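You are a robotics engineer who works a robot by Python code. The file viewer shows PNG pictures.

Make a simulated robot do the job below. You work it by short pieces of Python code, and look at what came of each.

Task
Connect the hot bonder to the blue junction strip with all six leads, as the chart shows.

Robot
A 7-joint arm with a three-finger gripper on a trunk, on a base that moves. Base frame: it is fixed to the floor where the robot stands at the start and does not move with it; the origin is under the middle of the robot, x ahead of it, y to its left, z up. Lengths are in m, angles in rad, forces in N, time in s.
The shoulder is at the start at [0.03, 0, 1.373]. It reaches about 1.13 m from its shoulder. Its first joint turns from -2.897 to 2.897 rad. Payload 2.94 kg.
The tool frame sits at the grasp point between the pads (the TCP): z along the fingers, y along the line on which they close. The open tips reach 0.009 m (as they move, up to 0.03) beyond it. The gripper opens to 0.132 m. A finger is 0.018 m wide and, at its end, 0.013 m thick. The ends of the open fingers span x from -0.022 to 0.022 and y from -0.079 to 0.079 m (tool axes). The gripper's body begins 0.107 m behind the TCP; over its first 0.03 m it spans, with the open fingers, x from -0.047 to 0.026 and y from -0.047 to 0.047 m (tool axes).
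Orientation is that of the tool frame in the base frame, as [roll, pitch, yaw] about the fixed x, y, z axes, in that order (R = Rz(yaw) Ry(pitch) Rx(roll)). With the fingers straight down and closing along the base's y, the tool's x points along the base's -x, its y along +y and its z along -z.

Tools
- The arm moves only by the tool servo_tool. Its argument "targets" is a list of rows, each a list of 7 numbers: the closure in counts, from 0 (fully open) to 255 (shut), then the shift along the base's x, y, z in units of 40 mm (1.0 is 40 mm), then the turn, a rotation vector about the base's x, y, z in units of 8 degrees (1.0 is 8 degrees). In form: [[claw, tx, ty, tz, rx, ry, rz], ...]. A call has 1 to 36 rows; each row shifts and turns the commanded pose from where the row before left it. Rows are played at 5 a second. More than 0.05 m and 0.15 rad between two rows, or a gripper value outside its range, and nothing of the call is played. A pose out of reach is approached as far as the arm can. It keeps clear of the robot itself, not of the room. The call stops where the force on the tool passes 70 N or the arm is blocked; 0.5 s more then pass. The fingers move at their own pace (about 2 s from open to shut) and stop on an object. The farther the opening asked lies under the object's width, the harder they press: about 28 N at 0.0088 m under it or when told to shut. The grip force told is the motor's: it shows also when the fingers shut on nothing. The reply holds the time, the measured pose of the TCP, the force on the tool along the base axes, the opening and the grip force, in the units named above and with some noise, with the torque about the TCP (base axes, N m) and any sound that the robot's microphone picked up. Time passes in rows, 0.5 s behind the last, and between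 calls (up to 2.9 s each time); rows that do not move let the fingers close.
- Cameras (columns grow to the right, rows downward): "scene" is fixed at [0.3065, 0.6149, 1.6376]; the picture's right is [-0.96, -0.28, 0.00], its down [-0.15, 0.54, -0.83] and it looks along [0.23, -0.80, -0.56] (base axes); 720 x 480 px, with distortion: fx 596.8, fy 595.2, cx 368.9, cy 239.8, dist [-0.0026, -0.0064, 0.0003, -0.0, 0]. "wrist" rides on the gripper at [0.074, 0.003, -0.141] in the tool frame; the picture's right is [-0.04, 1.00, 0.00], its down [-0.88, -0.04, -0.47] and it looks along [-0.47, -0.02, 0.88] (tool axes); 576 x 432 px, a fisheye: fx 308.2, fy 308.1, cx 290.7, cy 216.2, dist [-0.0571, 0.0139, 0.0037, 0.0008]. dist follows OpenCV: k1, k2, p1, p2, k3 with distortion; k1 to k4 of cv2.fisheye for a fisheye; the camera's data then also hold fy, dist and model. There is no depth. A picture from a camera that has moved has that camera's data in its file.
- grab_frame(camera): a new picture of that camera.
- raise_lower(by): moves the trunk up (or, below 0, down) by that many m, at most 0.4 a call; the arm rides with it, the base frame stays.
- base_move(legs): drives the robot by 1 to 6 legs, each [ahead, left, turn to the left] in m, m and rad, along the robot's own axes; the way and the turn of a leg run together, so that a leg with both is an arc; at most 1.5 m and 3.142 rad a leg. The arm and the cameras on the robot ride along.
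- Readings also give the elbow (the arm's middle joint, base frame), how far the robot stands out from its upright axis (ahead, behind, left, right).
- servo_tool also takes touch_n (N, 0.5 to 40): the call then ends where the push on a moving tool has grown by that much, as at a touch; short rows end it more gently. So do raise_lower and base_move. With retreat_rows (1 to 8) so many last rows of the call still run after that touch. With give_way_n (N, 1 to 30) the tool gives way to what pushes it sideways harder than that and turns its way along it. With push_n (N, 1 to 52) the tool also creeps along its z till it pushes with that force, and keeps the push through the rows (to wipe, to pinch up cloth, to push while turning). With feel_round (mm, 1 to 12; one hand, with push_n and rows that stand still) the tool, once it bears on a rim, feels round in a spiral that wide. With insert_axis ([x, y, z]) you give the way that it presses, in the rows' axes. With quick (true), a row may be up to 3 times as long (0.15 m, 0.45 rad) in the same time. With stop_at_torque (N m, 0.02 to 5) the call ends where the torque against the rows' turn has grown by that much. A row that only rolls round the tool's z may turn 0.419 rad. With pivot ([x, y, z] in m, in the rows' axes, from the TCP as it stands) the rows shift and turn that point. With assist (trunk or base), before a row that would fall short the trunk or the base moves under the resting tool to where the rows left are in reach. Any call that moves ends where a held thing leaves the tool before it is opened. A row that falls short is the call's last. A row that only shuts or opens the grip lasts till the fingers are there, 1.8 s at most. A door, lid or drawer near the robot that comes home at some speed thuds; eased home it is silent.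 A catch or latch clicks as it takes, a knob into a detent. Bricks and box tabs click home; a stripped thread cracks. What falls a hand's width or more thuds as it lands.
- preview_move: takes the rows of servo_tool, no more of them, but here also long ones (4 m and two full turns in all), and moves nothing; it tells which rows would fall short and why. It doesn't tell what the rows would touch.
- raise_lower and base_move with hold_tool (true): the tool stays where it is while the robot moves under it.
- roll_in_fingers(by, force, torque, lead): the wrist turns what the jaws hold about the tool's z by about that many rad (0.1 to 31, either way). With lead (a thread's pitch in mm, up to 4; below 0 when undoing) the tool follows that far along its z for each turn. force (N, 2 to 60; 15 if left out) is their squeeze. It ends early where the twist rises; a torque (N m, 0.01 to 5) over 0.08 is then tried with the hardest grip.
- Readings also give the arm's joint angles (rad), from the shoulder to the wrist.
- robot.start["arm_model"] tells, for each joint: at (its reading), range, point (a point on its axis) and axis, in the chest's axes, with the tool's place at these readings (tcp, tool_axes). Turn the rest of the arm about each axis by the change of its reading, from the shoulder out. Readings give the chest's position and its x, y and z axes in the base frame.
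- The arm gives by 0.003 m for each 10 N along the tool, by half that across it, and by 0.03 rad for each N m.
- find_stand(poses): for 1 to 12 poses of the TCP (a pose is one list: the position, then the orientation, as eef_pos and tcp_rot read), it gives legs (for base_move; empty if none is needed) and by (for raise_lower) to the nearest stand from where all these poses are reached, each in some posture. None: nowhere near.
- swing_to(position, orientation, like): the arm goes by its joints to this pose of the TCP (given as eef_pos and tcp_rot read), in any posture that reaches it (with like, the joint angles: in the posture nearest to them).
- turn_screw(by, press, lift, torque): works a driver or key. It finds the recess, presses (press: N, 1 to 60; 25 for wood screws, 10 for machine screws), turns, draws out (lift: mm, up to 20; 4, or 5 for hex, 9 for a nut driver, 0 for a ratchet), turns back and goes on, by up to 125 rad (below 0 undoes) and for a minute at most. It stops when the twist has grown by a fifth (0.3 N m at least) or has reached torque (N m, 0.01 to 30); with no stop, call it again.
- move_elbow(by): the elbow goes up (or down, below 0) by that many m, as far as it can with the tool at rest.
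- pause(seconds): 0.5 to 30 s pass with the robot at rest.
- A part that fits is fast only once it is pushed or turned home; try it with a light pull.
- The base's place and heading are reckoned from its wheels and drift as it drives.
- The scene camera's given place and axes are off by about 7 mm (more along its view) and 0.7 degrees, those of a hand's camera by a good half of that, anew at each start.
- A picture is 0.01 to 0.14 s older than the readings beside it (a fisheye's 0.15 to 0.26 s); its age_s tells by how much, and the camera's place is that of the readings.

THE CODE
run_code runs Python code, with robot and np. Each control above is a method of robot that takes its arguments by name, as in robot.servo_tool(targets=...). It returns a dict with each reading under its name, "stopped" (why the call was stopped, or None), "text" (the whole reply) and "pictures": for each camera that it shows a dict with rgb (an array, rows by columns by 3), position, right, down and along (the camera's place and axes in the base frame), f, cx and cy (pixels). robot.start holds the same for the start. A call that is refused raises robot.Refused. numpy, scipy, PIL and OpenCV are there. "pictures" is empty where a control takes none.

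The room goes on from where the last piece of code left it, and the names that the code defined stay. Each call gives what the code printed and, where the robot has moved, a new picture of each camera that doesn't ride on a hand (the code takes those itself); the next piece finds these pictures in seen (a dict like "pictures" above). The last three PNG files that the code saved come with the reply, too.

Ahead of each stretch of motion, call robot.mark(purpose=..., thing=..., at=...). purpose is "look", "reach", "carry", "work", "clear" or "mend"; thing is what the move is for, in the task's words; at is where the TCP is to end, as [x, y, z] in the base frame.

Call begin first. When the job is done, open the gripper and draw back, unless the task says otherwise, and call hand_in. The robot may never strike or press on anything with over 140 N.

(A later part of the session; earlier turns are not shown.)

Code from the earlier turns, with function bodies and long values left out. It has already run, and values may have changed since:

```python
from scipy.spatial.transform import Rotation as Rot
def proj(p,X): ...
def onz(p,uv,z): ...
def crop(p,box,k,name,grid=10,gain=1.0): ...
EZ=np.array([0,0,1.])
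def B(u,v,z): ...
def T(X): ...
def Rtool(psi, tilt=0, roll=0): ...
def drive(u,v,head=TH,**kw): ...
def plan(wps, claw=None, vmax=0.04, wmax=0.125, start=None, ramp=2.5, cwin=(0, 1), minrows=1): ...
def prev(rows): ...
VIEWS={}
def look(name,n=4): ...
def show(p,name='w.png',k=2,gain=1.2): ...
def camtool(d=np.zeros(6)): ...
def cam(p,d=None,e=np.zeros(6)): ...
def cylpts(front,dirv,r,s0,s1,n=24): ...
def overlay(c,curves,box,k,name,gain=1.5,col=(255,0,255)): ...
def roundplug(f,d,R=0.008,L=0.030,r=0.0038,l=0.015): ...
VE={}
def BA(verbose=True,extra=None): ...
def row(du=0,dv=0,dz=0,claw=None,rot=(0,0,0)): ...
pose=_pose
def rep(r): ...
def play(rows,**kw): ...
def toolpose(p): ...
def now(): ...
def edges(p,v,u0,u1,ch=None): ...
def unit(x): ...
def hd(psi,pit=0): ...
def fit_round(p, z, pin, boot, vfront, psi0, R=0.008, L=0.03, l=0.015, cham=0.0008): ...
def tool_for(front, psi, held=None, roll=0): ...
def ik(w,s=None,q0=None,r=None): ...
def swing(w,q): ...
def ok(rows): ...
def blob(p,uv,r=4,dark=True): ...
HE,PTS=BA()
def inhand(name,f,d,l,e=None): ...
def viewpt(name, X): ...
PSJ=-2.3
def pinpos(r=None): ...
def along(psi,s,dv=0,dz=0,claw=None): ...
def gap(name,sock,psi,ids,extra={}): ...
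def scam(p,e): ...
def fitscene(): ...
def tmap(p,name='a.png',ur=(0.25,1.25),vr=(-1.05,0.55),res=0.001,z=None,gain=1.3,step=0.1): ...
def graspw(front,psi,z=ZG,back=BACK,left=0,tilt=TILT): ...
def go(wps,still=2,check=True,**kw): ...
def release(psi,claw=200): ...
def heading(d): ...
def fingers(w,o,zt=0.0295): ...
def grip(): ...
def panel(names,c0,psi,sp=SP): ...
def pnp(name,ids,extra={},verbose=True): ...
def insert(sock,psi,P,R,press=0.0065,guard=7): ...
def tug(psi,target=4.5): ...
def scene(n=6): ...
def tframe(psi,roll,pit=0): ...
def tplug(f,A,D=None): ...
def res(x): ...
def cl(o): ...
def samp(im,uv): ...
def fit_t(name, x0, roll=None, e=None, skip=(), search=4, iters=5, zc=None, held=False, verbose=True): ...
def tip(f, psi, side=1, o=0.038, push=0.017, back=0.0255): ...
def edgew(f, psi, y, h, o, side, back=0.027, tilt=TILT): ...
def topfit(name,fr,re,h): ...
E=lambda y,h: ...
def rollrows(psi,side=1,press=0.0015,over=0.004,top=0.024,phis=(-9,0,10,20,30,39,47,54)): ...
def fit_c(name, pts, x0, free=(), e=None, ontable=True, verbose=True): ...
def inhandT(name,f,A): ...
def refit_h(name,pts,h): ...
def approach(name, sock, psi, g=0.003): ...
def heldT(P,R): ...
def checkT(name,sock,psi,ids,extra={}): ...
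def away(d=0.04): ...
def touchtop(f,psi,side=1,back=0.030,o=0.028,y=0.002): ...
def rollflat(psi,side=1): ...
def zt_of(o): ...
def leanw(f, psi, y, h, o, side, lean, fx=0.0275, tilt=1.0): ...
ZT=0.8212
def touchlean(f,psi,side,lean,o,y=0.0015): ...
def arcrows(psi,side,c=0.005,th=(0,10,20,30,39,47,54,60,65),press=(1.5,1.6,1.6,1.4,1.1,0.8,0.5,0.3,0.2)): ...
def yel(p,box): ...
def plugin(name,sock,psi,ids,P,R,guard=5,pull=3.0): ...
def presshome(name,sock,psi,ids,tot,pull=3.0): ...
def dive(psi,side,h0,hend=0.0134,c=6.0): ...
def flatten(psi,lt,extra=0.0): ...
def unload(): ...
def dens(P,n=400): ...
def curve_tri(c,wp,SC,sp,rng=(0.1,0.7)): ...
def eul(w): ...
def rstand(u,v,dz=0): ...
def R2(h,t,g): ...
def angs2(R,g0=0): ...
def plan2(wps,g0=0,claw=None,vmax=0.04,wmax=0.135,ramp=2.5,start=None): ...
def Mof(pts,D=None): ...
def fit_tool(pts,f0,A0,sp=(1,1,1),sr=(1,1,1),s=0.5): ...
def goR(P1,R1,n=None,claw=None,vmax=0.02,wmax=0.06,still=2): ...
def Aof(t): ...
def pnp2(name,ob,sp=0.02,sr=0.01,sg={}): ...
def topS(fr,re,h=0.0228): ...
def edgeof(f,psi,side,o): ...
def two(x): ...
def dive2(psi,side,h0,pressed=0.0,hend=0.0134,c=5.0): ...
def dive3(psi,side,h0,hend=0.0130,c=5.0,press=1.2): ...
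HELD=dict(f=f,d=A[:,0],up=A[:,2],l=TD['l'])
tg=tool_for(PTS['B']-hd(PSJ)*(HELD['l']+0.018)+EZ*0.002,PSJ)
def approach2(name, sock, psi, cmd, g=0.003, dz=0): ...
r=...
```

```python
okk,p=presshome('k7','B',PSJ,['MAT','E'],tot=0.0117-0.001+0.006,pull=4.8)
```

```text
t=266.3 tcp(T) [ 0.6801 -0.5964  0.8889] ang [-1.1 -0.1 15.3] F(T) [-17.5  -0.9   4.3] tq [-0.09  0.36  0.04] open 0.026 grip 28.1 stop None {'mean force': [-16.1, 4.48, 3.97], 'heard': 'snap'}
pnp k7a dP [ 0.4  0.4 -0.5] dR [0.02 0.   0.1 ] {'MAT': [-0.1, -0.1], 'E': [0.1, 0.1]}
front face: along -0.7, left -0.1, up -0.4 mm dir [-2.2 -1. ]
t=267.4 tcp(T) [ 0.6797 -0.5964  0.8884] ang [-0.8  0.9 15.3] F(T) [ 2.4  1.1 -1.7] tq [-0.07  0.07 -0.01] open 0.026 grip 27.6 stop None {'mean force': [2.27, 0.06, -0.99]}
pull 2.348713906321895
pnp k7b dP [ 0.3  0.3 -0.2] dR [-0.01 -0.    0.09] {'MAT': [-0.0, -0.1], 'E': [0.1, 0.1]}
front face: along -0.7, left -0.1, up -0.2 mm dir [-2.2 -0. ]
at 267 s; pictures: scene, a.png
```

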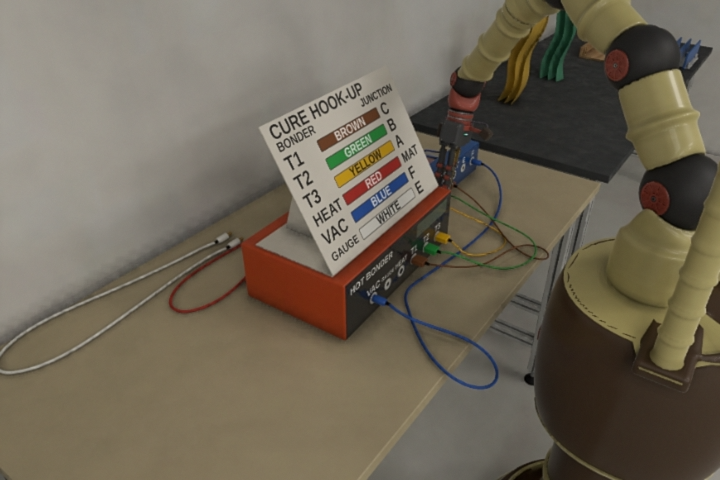

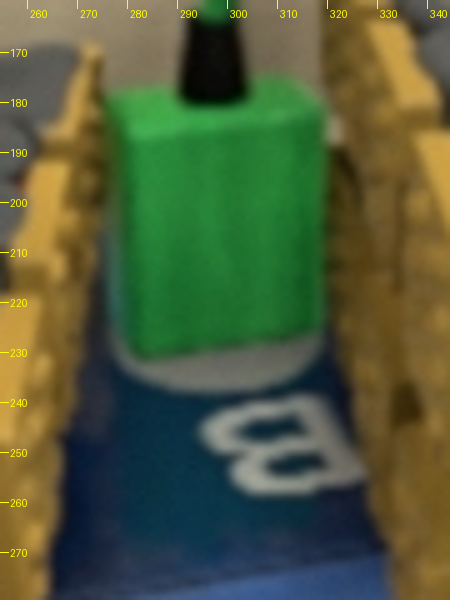

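```python
release(PSJ,cl(0.034))
r=go([away(0.045),(0.60,-0.585,0.975,-1,1,9),(0.53,-0.50,0.995,0,1,3),(0.52,-0.40,0.995,0,1,0)],claw=cl(0.028),cwin=(0.4,1),still=0)
if r:
    robot.mark(purpose='reach',thing='red lead behind the bonder',at=[float(x) for x in B(0.96,0.085,0.853)])
    r=robot.base_move(legs=[[-0.018,0.27,0],[0.03,0.165,0]]); rep(r); print('base',T(list(r['robot x, y, heading'][:2])+[0]),r['robot x, y, heading'][2])
    SC=scene(8); tmap(SC,'a.png',ur=(0.35,1.2),vr=(-0.3,0.55),res=0.0008,step=0.05)
```

```text
t=268.3 tcp(T) [ 0.6805 -0.5969  0.8907] ang [-0.8  0.9 15.3] F(T) [ 0.1  0.  -0.4] tq [ 0.01 -0.03 -0.01] open 0.0343 grip 0.1 stop None {'mean force': [0.51, 0.15, -0.02]}
t=271.7 tcp(T) [ 0.5192 -0.3981  0.9926] ang [-0.1  1.2  0. ] F(T) [ 0.1  0.  -0.3] tq [0.   0.   0.01] open 0.0277 grip 0.1 stop None {}
  q [0.236, 0.035, 0.379, 2.145, 0.012, 0.562, -0.258]
t=274.9 tcp(T) [0.5367 0.0315 0.9935] ang [-0.4  1.1  0.1] F(T) [-0.3 -0.4 -1.1] tq [-0.01 -0.   -0.01] open 0.0273 grip 0.1 stop None {}
base [0.1112 0.1354 0.    ] -0.313
at 275 s; pictures: scene, a.png
```

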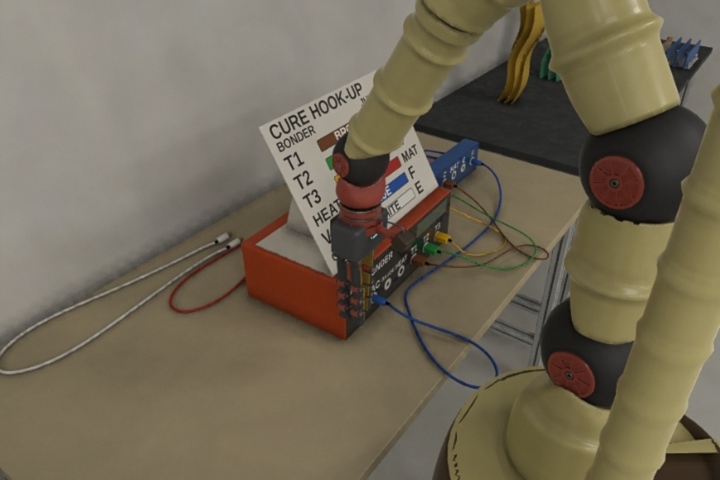

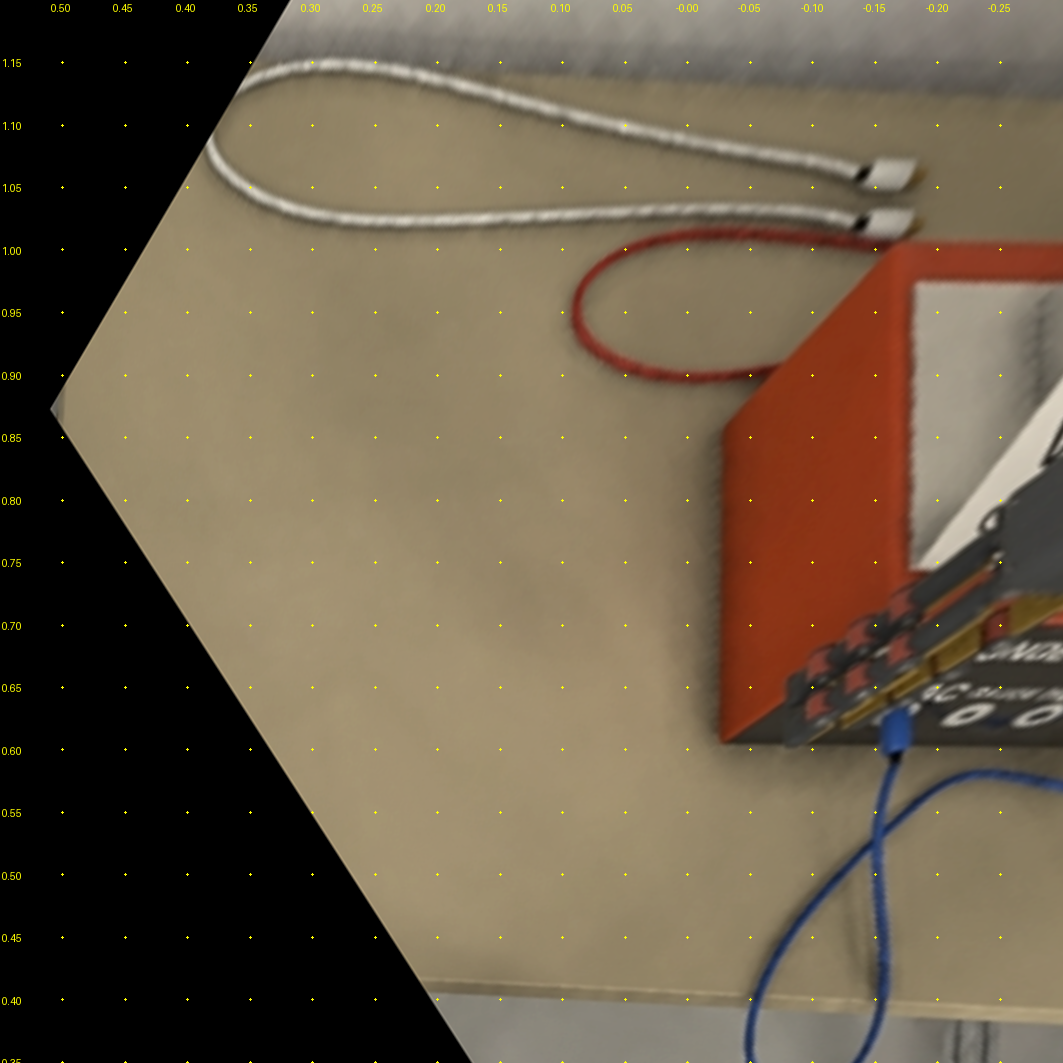

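```python
p=look('r0',4); show(p,'a.png',2,1.4)
hv=(0.948,0.09,0.875,0,1,0)
r=go([(0.70,0.085,0.975,0,1,0),(0.90,0.09,0.915,0,1,0),hv],claw=cl(0.026))
if r:
    p=look('r1',4); show(p,'w.png',2,1.4)
```

```text
t=278.1 tcp(T) [0.9478 0.0915 0.8747] ang [-0.2  0.7 -0.1] F(T) [-0.4 -0.3  0.3] tq [-0.02  0.02  0.01] open 0.0265 grip 0.0 stop None {'mean force': [0.72, -0.32, -0.16]}
  q [0.035, 1.072, 0.117, 0.92, 0.0, 1.012, -0.052]
at 278 s; pictures: scene, a.png, w.png
```

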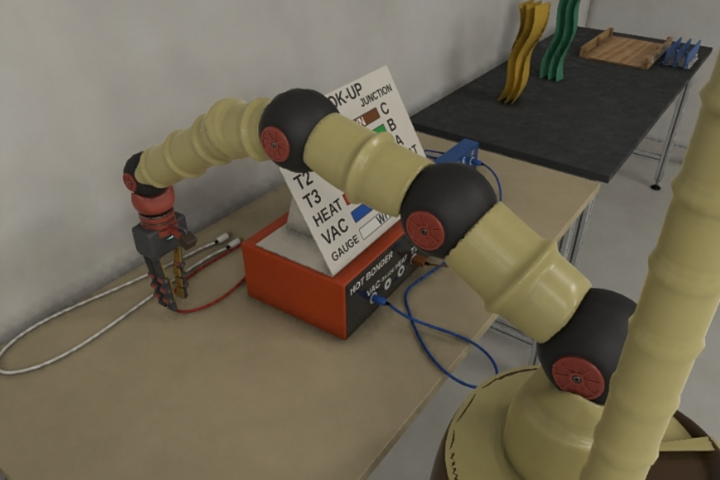

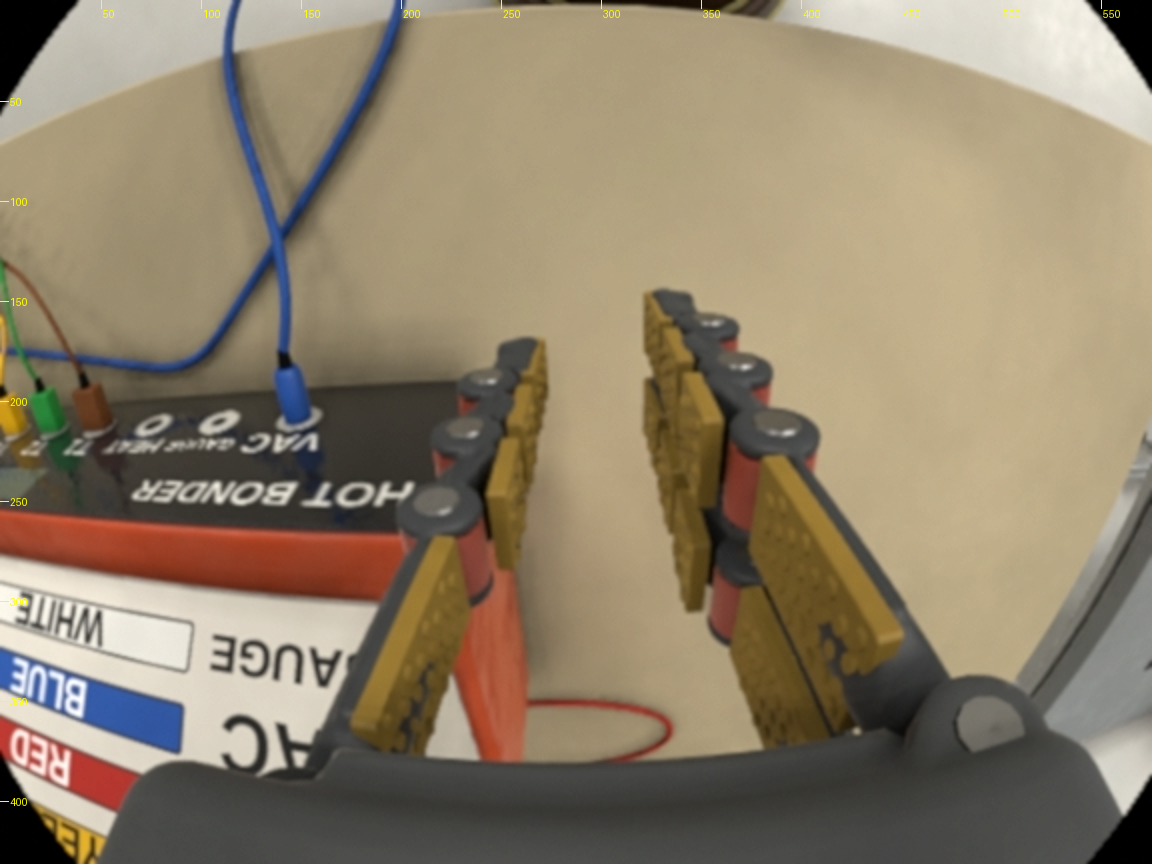

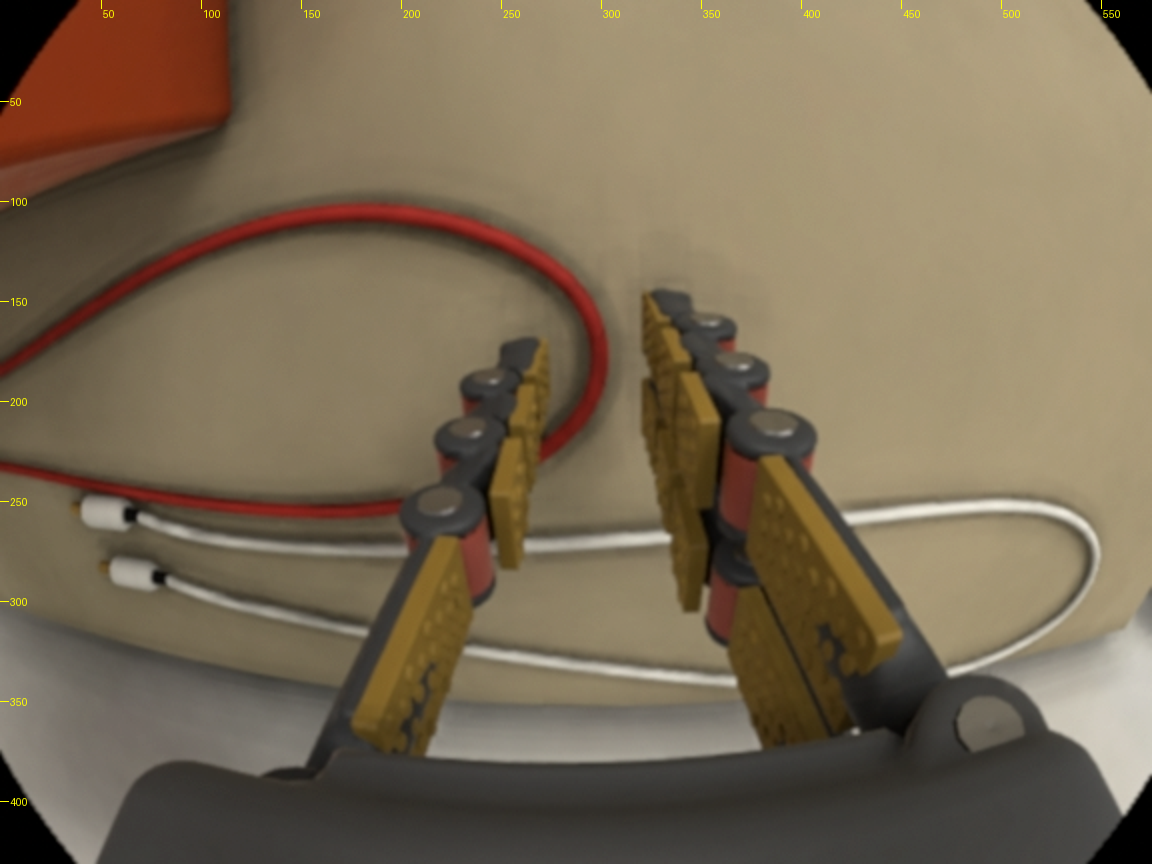

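```python
c=cam(VIEWS['r1'])
for uv in [(299.5,176),(295,155),(295,198),(180,105.5),(170,255.5)]: print(uv,T(onz(c,uv,ZT+0.003)))
print('width',np.linalg.norm(onz(c,(295,176),ZT+0.003)-onz(c,(304,176),ZT+0.003)))
for uv in [(563,314),(574,295)]: print('table corner',T(onz(c,uv,ZT)))
print('bonder corner',T(onz(c,(114,61),ZT)))
p=VIEWS['r0']; c0=cam(p)
for uv in [(508,341),(540,290),(572,218)]: print('left end',T(onz(c0,uv,ZT)))
ex={'GAUGE':blob(p,(110.5,210.5),4),'HEAT':blob(p,(76.5,212),4)}; e=pnp2('r0',ex,sr=0.004)
crop(p,(470,190,576,400),5,'a.png',gain=1.5)
```

```text
(299.5, 176) [0.9527 0.0931 0.8242]
(295, 155) [0.9384 0.0907 0.8242]
(295, 198) [0.9684 0.0897 0.8242]
(180, 105.5) [0.9003 0.0202 0.8242]
(170, 255.5) [ 1.0147 -0.0114  0.8242]
width 0.005790371643855495
table corner [1.1669 0.489  0.8212]
table corner [1.1277 0.4873 0.8212]
bonder corner [ 0.8606 -0.0274  0.8212]
left end [0.9904 0.5051 0.8212]
left end [0.8315 0.5124 0.8212]
left end [0.6655 0.5133 0.8212]
pnp r0 dP [ 3.3 -0.1 -0.3] dR [0.02 0.   0.03] sd [1.2 2.  1.8] {'GAUGE': [-0.0, -0.0], 'HEAT': [0.1, 0.0]}
at 278 s; pictures: a.png
```

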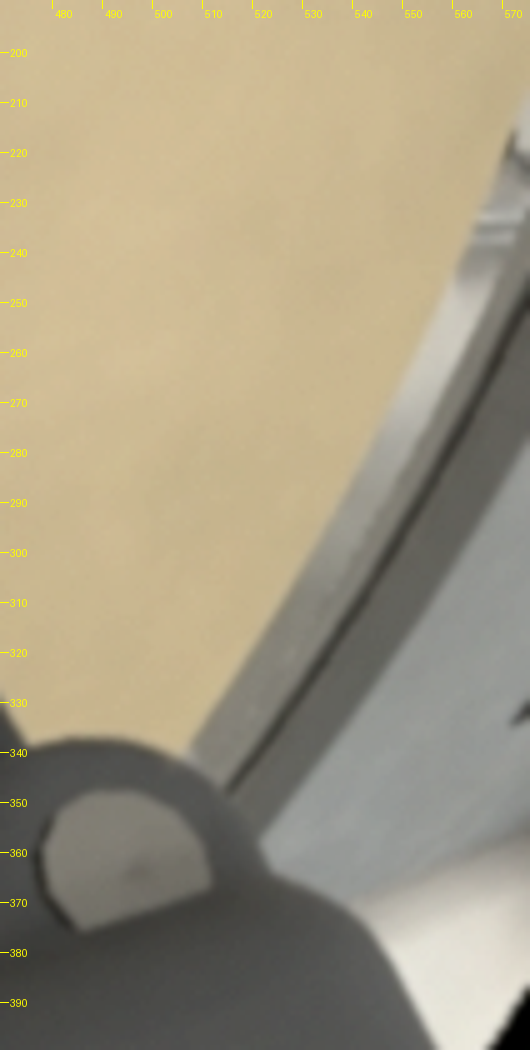

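```python
rows=plan([(0.952,0.0922,0.857,0,0.3,0)],claw=cl(0.016),vmax=0.005,ramp=0)+[row(0,0,-0.0015,claw=cl(0.016))]*7
r=play(rows,touch_n=3.0)
if r['stopped']:
    r=play([row(0,0,0.0002,claw=255)]+[row(claw=255)]*3)
p=look('r2',4); crop(p,(220,120,370,250),7,'w.png',gain=1.8)
```

```text
t=280.8 tcp(T) [0.954  0.0932 0.8492] ang [-0.2  0.7 -0. ] F(T) [0.3 0.4 0.6] tq [0.   0.09 0.  ] open 0.0165 grip 0.1 stop stopped in row 11: the force on the tool changed by as much as was asked; the commanded pose now lies on the row's line, as far along as the tool got {}
t=283.0 tcp(T) [0.9523 0.094  0.8496] ang [-0.2  0.6 -0.1] F(T) [-0.6 -0.1  0.4] tq [-0.04 -0.01  0.02] open 0.0057 grip 27.8 stop None {'mean force': [0.08, -0.41, 0.24]}
at 283 s; pictures: scene, w.png
```

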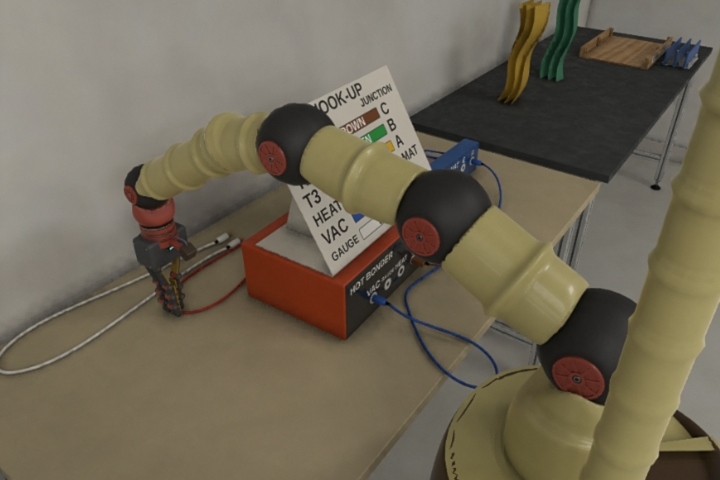

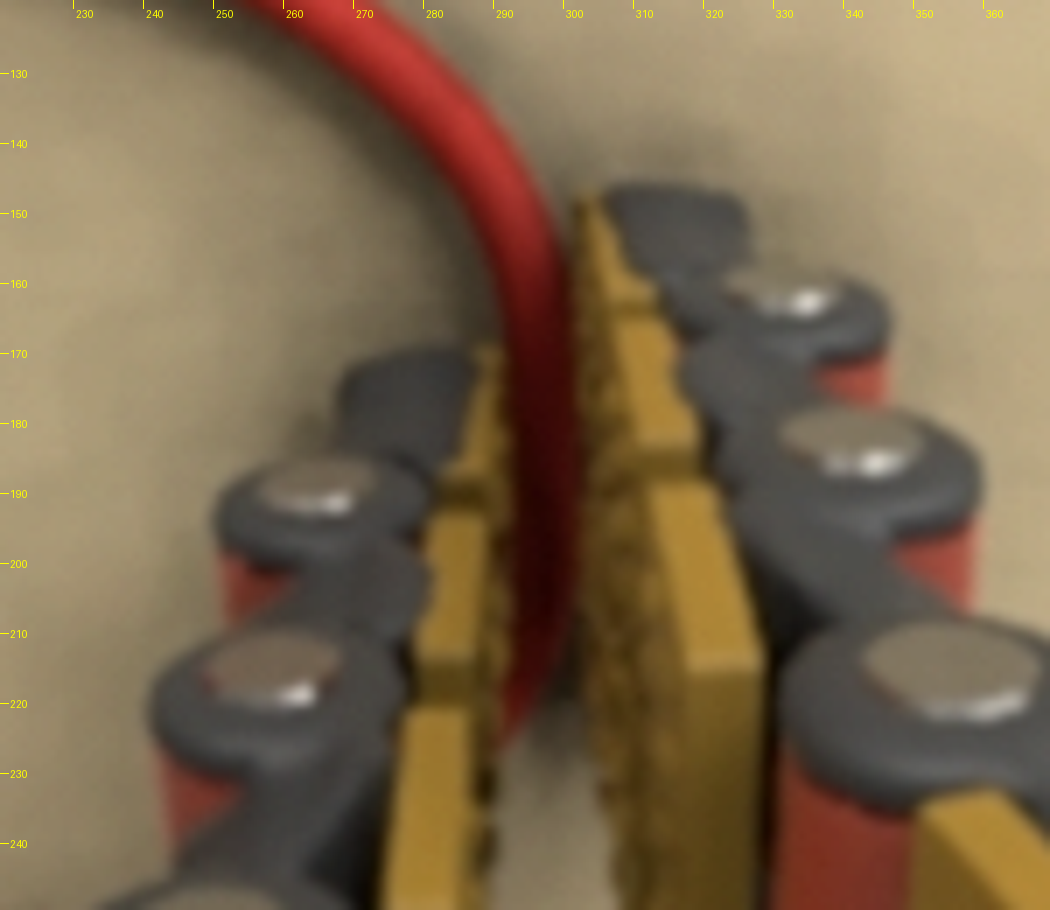

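```python
robot.mark(purpose='carry',thing='red lead out from behind the bonder',at=[float(x) for x in B(0.66,0.44,0.855)])
r=go([(0.952,0.11,0.866,0,0,0),(0.935,0.27,0.87,6,0,0),(0.82,0.395,0.87,20,0,0),(0.66,0.44,0.856,32,0,0)],vmax=0.032)
if r:
    p=look('r3',4); show(p,'w.png',2,1.4); SC=scene(8); tmap(SC,'a.png',ur=(0.35,1.2),vr=(-0.3,0.55),res=0.0008,step=0.05)
```

```text
t=287.3 tcp(T) [0.6584 0.4399 0.8542] ang [32.3 -0.2  0.1] F(T) [-0.8  0.2 -0.8] tq [-0.05  0.03 -0.02] open 0.0057 grip 27.7 stop None {'mean force': [0.06, 0.09, -0.16]}
  q [-0.55, 0.569, 0.431, 1.555, 0.009, 0.585, -0.04]
at 287 s; pictures: scene, w.png, a.png
```

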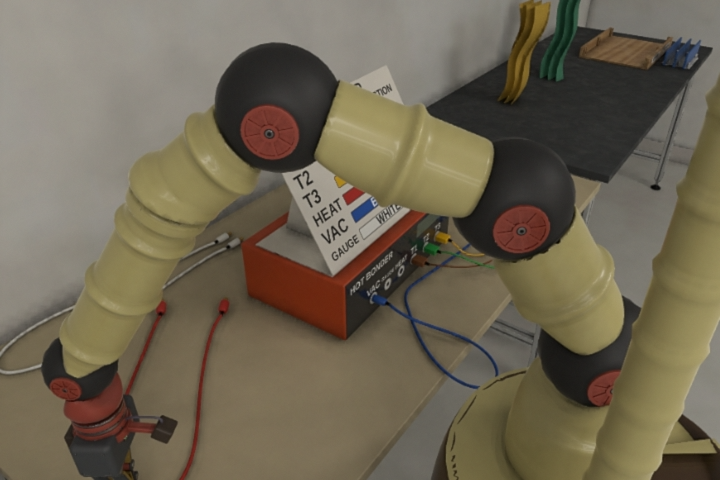

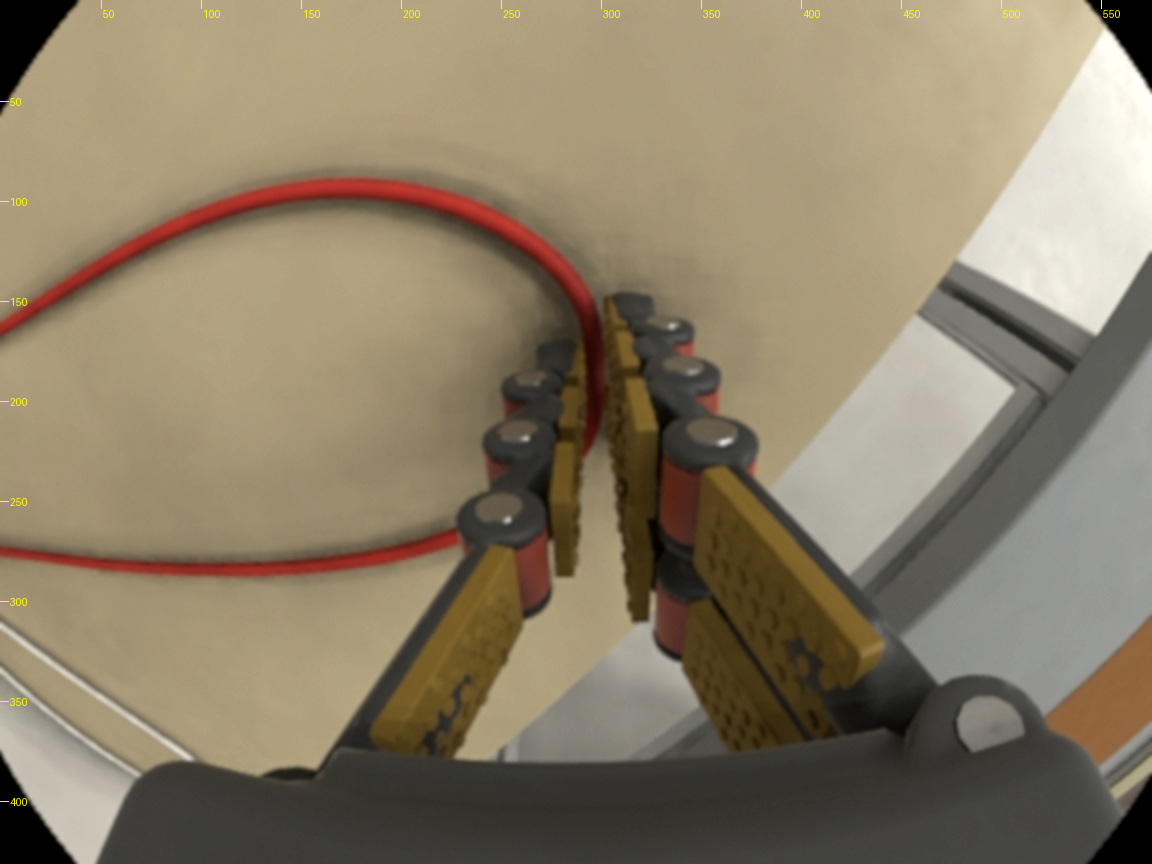

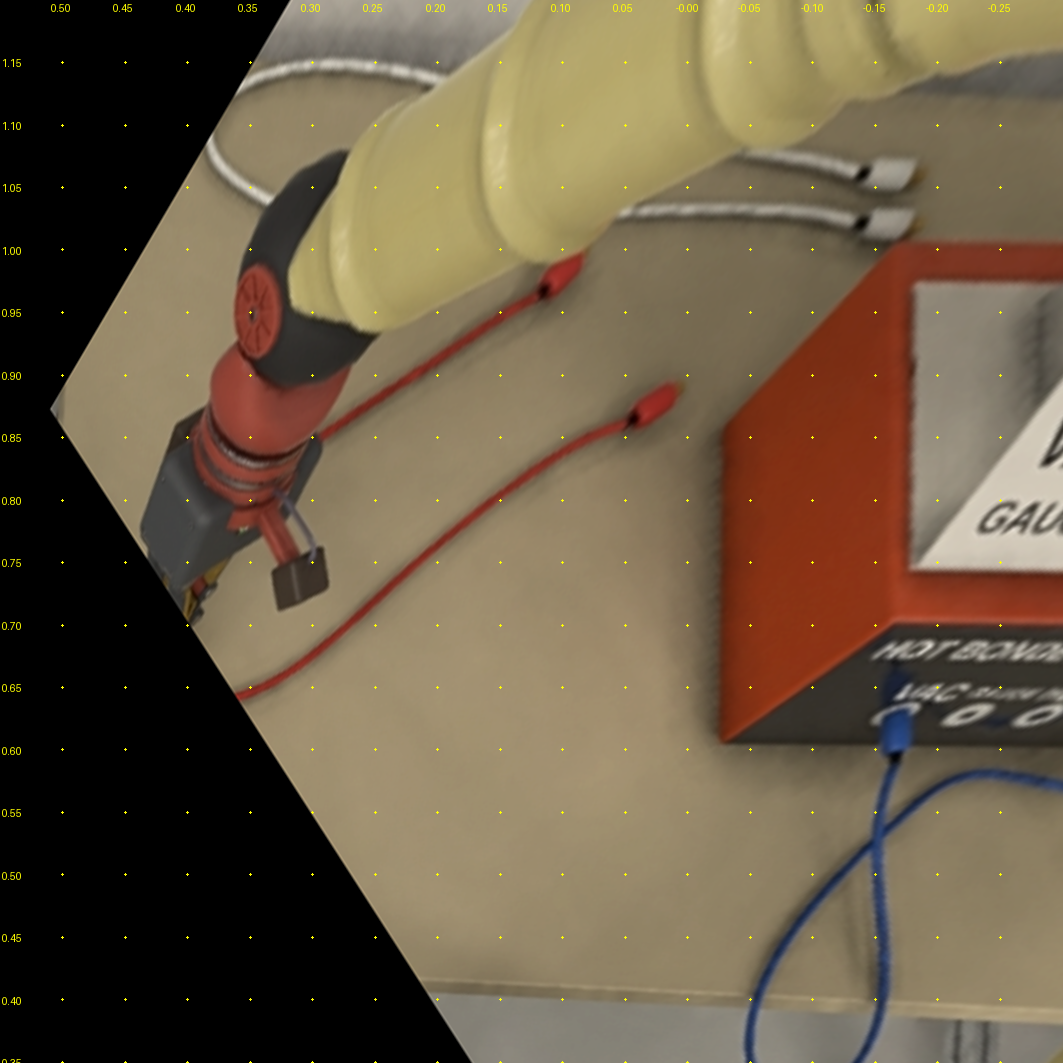

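```python
r=go([(0.62,0.45,0.857,35,0,0),(0.575,0.452,0.853,38,0,0)],vmax=0.025,still=0)
robot.mark(purpose='clear',thing='red lead',at=[float(x) for x in B(0.575,0.452,0.89)])
r=play([row(claw=cl(0.018))]*2)
SC=scene(8); crop(SC,(140,290,250,370),10,'s.png',gain=1.5,grid=5)
```

```text
t=289.1 tcp(T) [0.5753 0.4527 0.854 ] ang [37.9  0.1 -0.1] F(T) [-0.5  0.2  1.2] tq [0. 0. 0.] open 0.0057 grip 27.8 stop None {}
  q [-0.651, 0.449, 0.497, 1.712, -0.002, 0.476, -0.03]
t=290.3 tcp(T) [0.5754 0.4529 0.8542] ang [37.9  0.  -0.1] F(T) [-0.2  0.   0.4] tq [-0.02 -0.03 -0.01] open 0.0187 grip 0.1 stop None {'mean force': [0.17, -0.15, -0.23]}
at 290 s; pictures: scene, s.png
```

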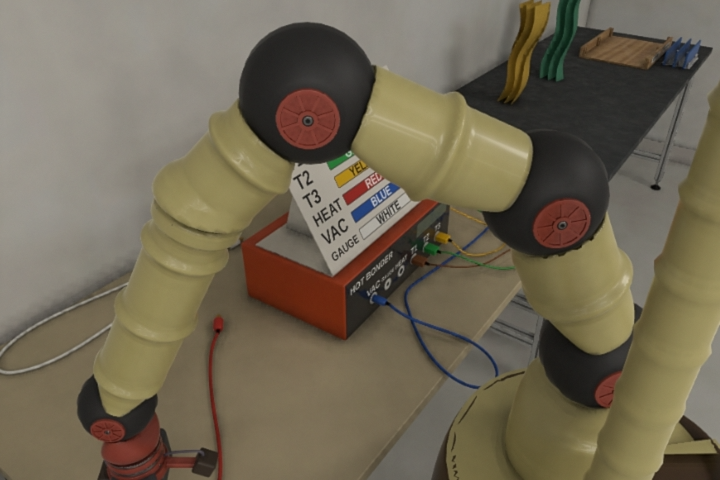

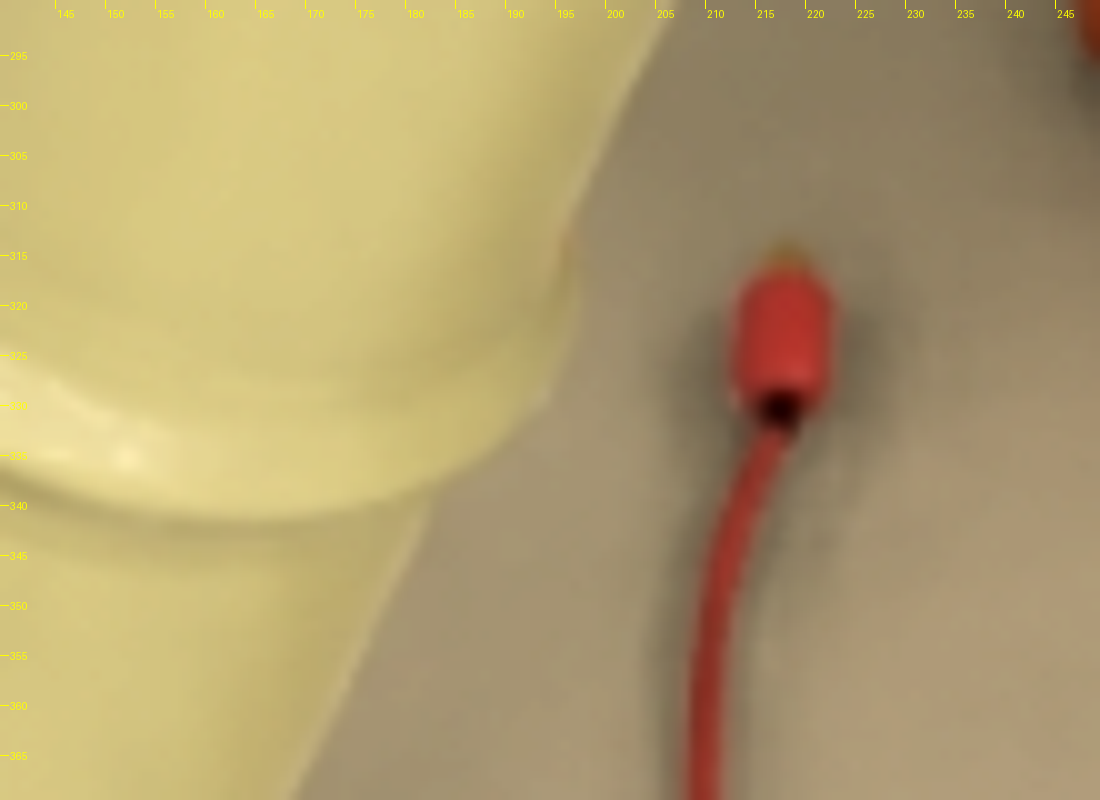

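```python
a=onz(SC,(218.1,319.5),ZT+0.01); b=onz(SC,(217.4,330),ZT+0.01); pr=heading(a-b); print(T(a),T(b),pr)
hv=graspw(a+B(-0.001,0.003,0),pr,z=0.885); print(np.round(hv,3))
robot.mark(purpose='reach',thing='red lead plug',at=[float(x) for x in B(hv[0],hv[1],0.855)])
r=go([(0.585,0.44,0.895,32,0,0),(0.72,0.24,0.92,-15,3,0),hv],claw=cl(0.032),cwin=(0.2,0.8),wmax=0.135)
if r:
    p=look('r4',6); show(p,'w.png',2,1.4); crop(p,(250,120,350,250),8,'a.png',gain=1.8,grid=5)
```

```text
[0.8493 0.0688 0.8312] [0.8284 0.0922 0.8312] -48.15906028153746
[  0.83    0.092   0.885 -48.159   6.      0.   ]
t=293.8 tcp(T) [0.8296 0.0887 0.8849] ang [-48.    6.1   0.1] F(T) [-0.2  0.2 -0.2] tq [0.03 0.01 0.04] open 0.031 grip 0.1 stop None {'mean force': [-0.24, -0.24, 0.26]}
  q [0.021, 0.656, 0.375, 1.356, -0.12, 0.675, 0.888]
at 294 s; pictures: scene, w.png, a.png
```

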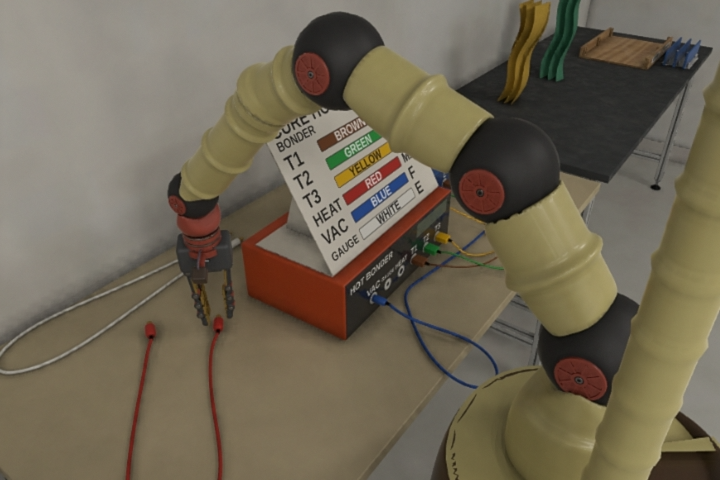

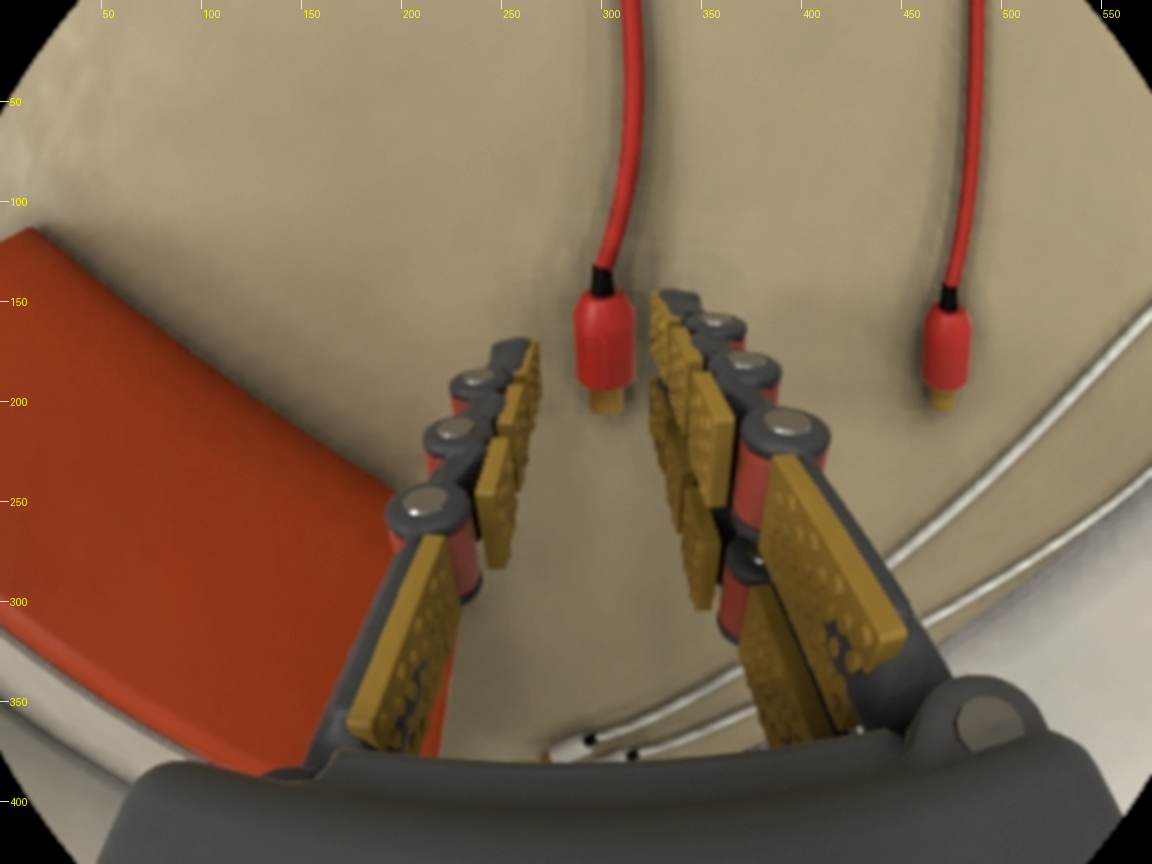

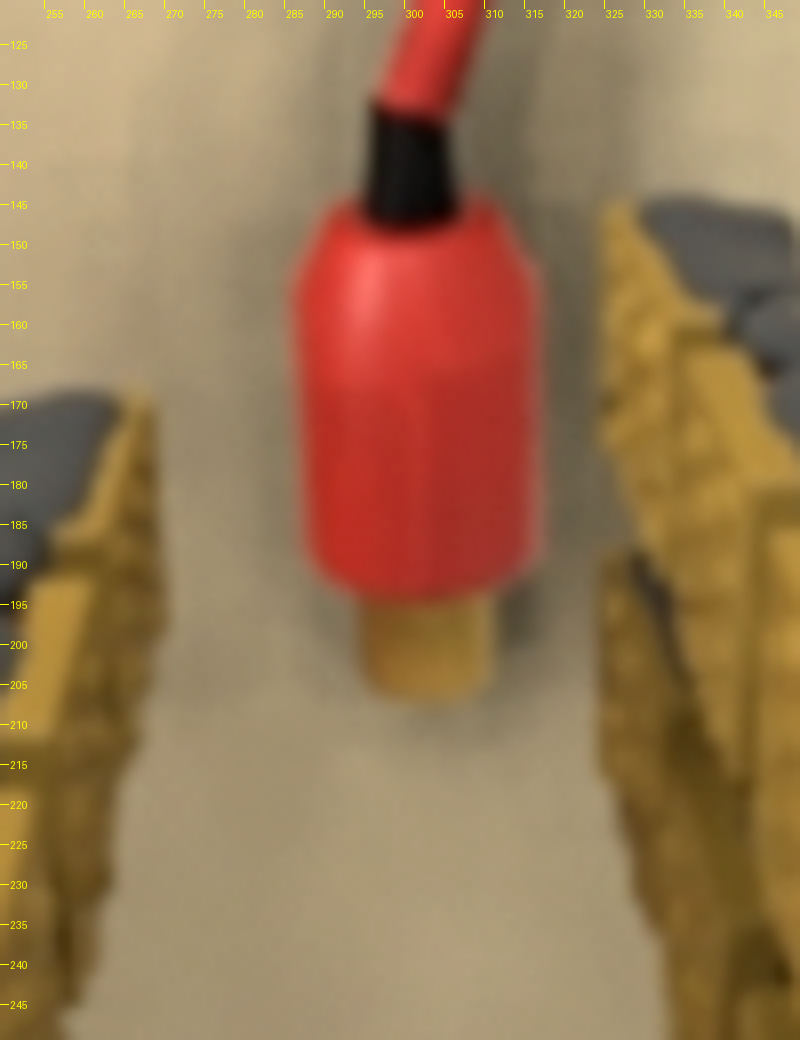

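```python
p=VIEWS['r4']; c=cam(p); z=ZT+0.0102
print('dia',np.linalg.norm(onz(c,(286.3,165),z)-onz(c,(317.2,165),z)),'pin dia',np.linalg.norm(onz(c,(294.5,200),z)-onz(c,(311.3,200),z)))
RR=dict(R=0.0102,L=0.031,r=0.0058,l=0.014)
f,d=fit_round(p,z,(303,201),(300.5,140),195.0,pr,R=RR['R']); print(T(f),heading(d))
def ringrow(c,X,d,r): return proj(c,cylpts(X,d,r,0,0,90)[0])[:,1].max()
for l in (0.012,0.013,0.014,0.015,0.016): print(l,ringrow(c,f+d*(l-0.0006),d,RR['r']))
overlay(c,roundplug(f,d,**RR),(250,120,350,250),8,'a.png',gain=1.8); rf,rd=f,d
```

```text
dia 0.019947864640924157 pin dia 0.011564512926354072
[0.8463 0.0756 0.8314] -47.06417429309219
0.012 207.15689121670198
0.013 208.39314991958685
0.014 209.62296963563557
0.015 210.84635494177195
0.016 212.06331132000398
at 294 s; pictures: a.png
```

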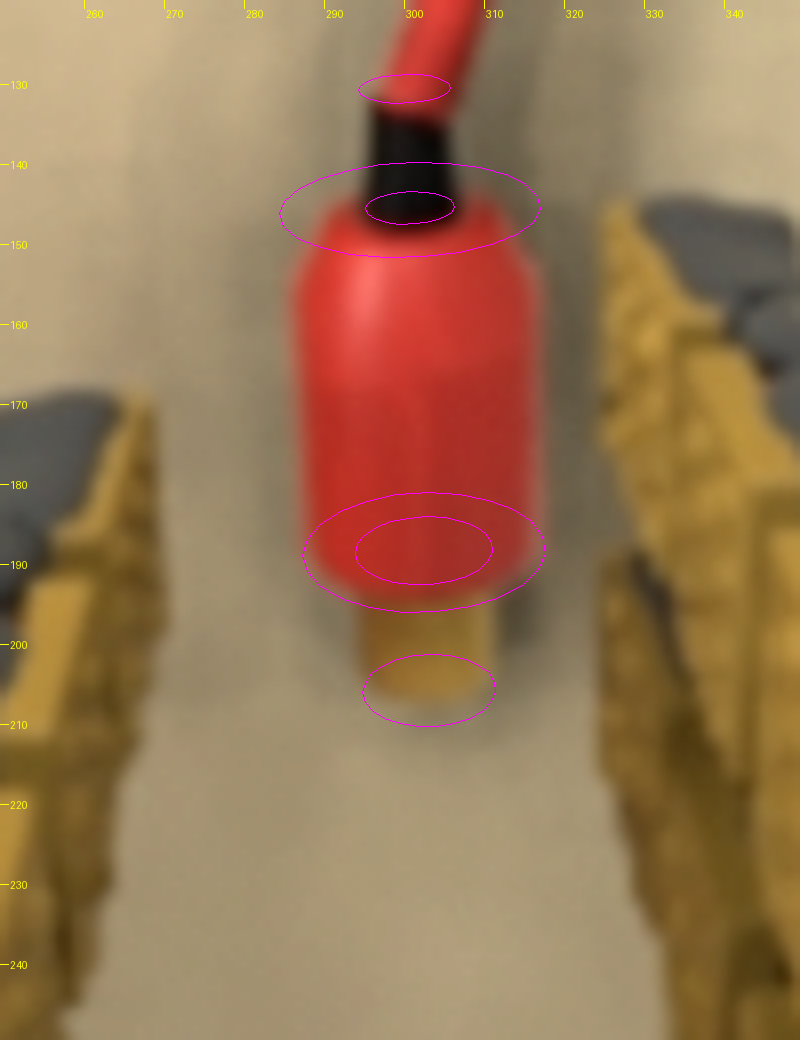

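```python
RR=dict(R=0.010,L=0.030,r=0.0057,l=0.0128)
g=graspw(rf,heading(rd),z=0.854,back=0.0268)
r=go([g],vmax=0.012,wmax=0.04,claw=cl(0.029),still=1)
p=look('r5',3); crop(p,(250,140,350,270),8,'w.png',gain=1.8,grid=5)
```

```text
t=295.4 tcp(T) [0.8288 0.0966 0.8551] ang [-47.2   6.1  -0.2] F(T) [-0.6  0.2  0.7] tq [-0.02  0.   -0.01] open 0.0287 grip 0.0 stop None {}
  q [0.007, 0.693, 0.394, 1.344, -0.133, 0.635, 0.902]
at 295 s; pictures: scene, w.png
```

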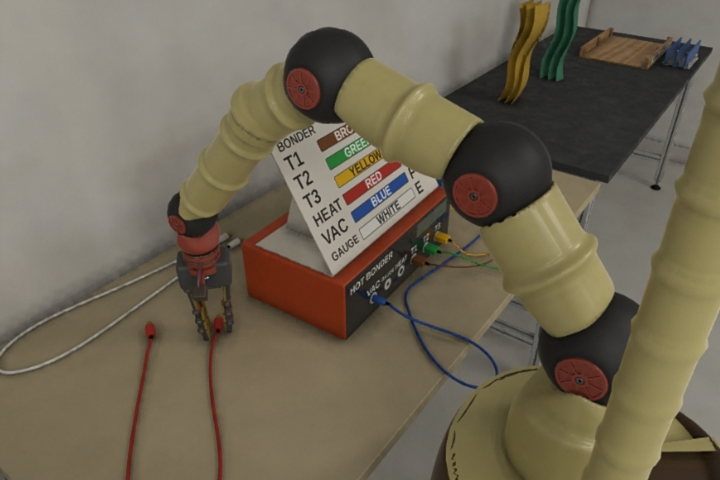

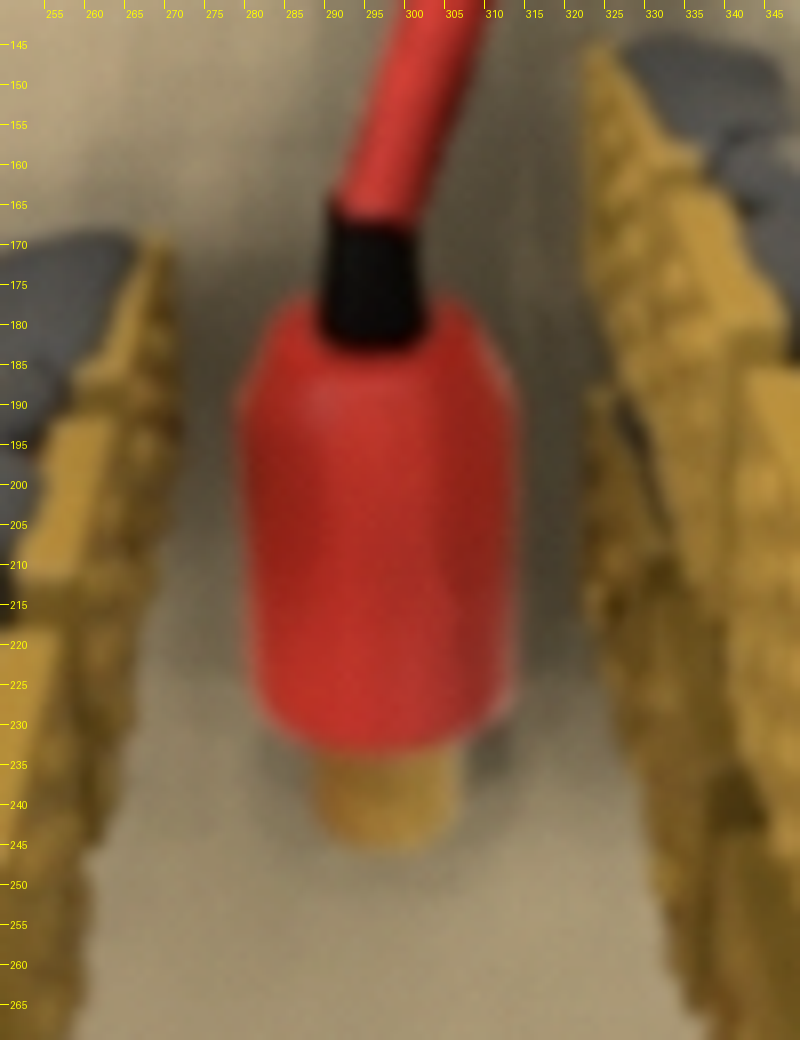

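```python
r=play([row(claw=255)]*3); p=look('r6',6); crop(p,(250,140,350,270),8,'w.png',gain=1.8,grid=5)
```

```text
t=297.0 tcp(T) [0.829  0.0967 0.8553] ang [-47.2   6.1  -0.3] F(T) [-0.7  0.1  0.1] tq [-0.01  0.01 -0.01] open 0.0195 grip 28.2 stop None {'mean force': [0.1, 0.19, 0.23]}
at 297 s; pictures: scene, w.png
```

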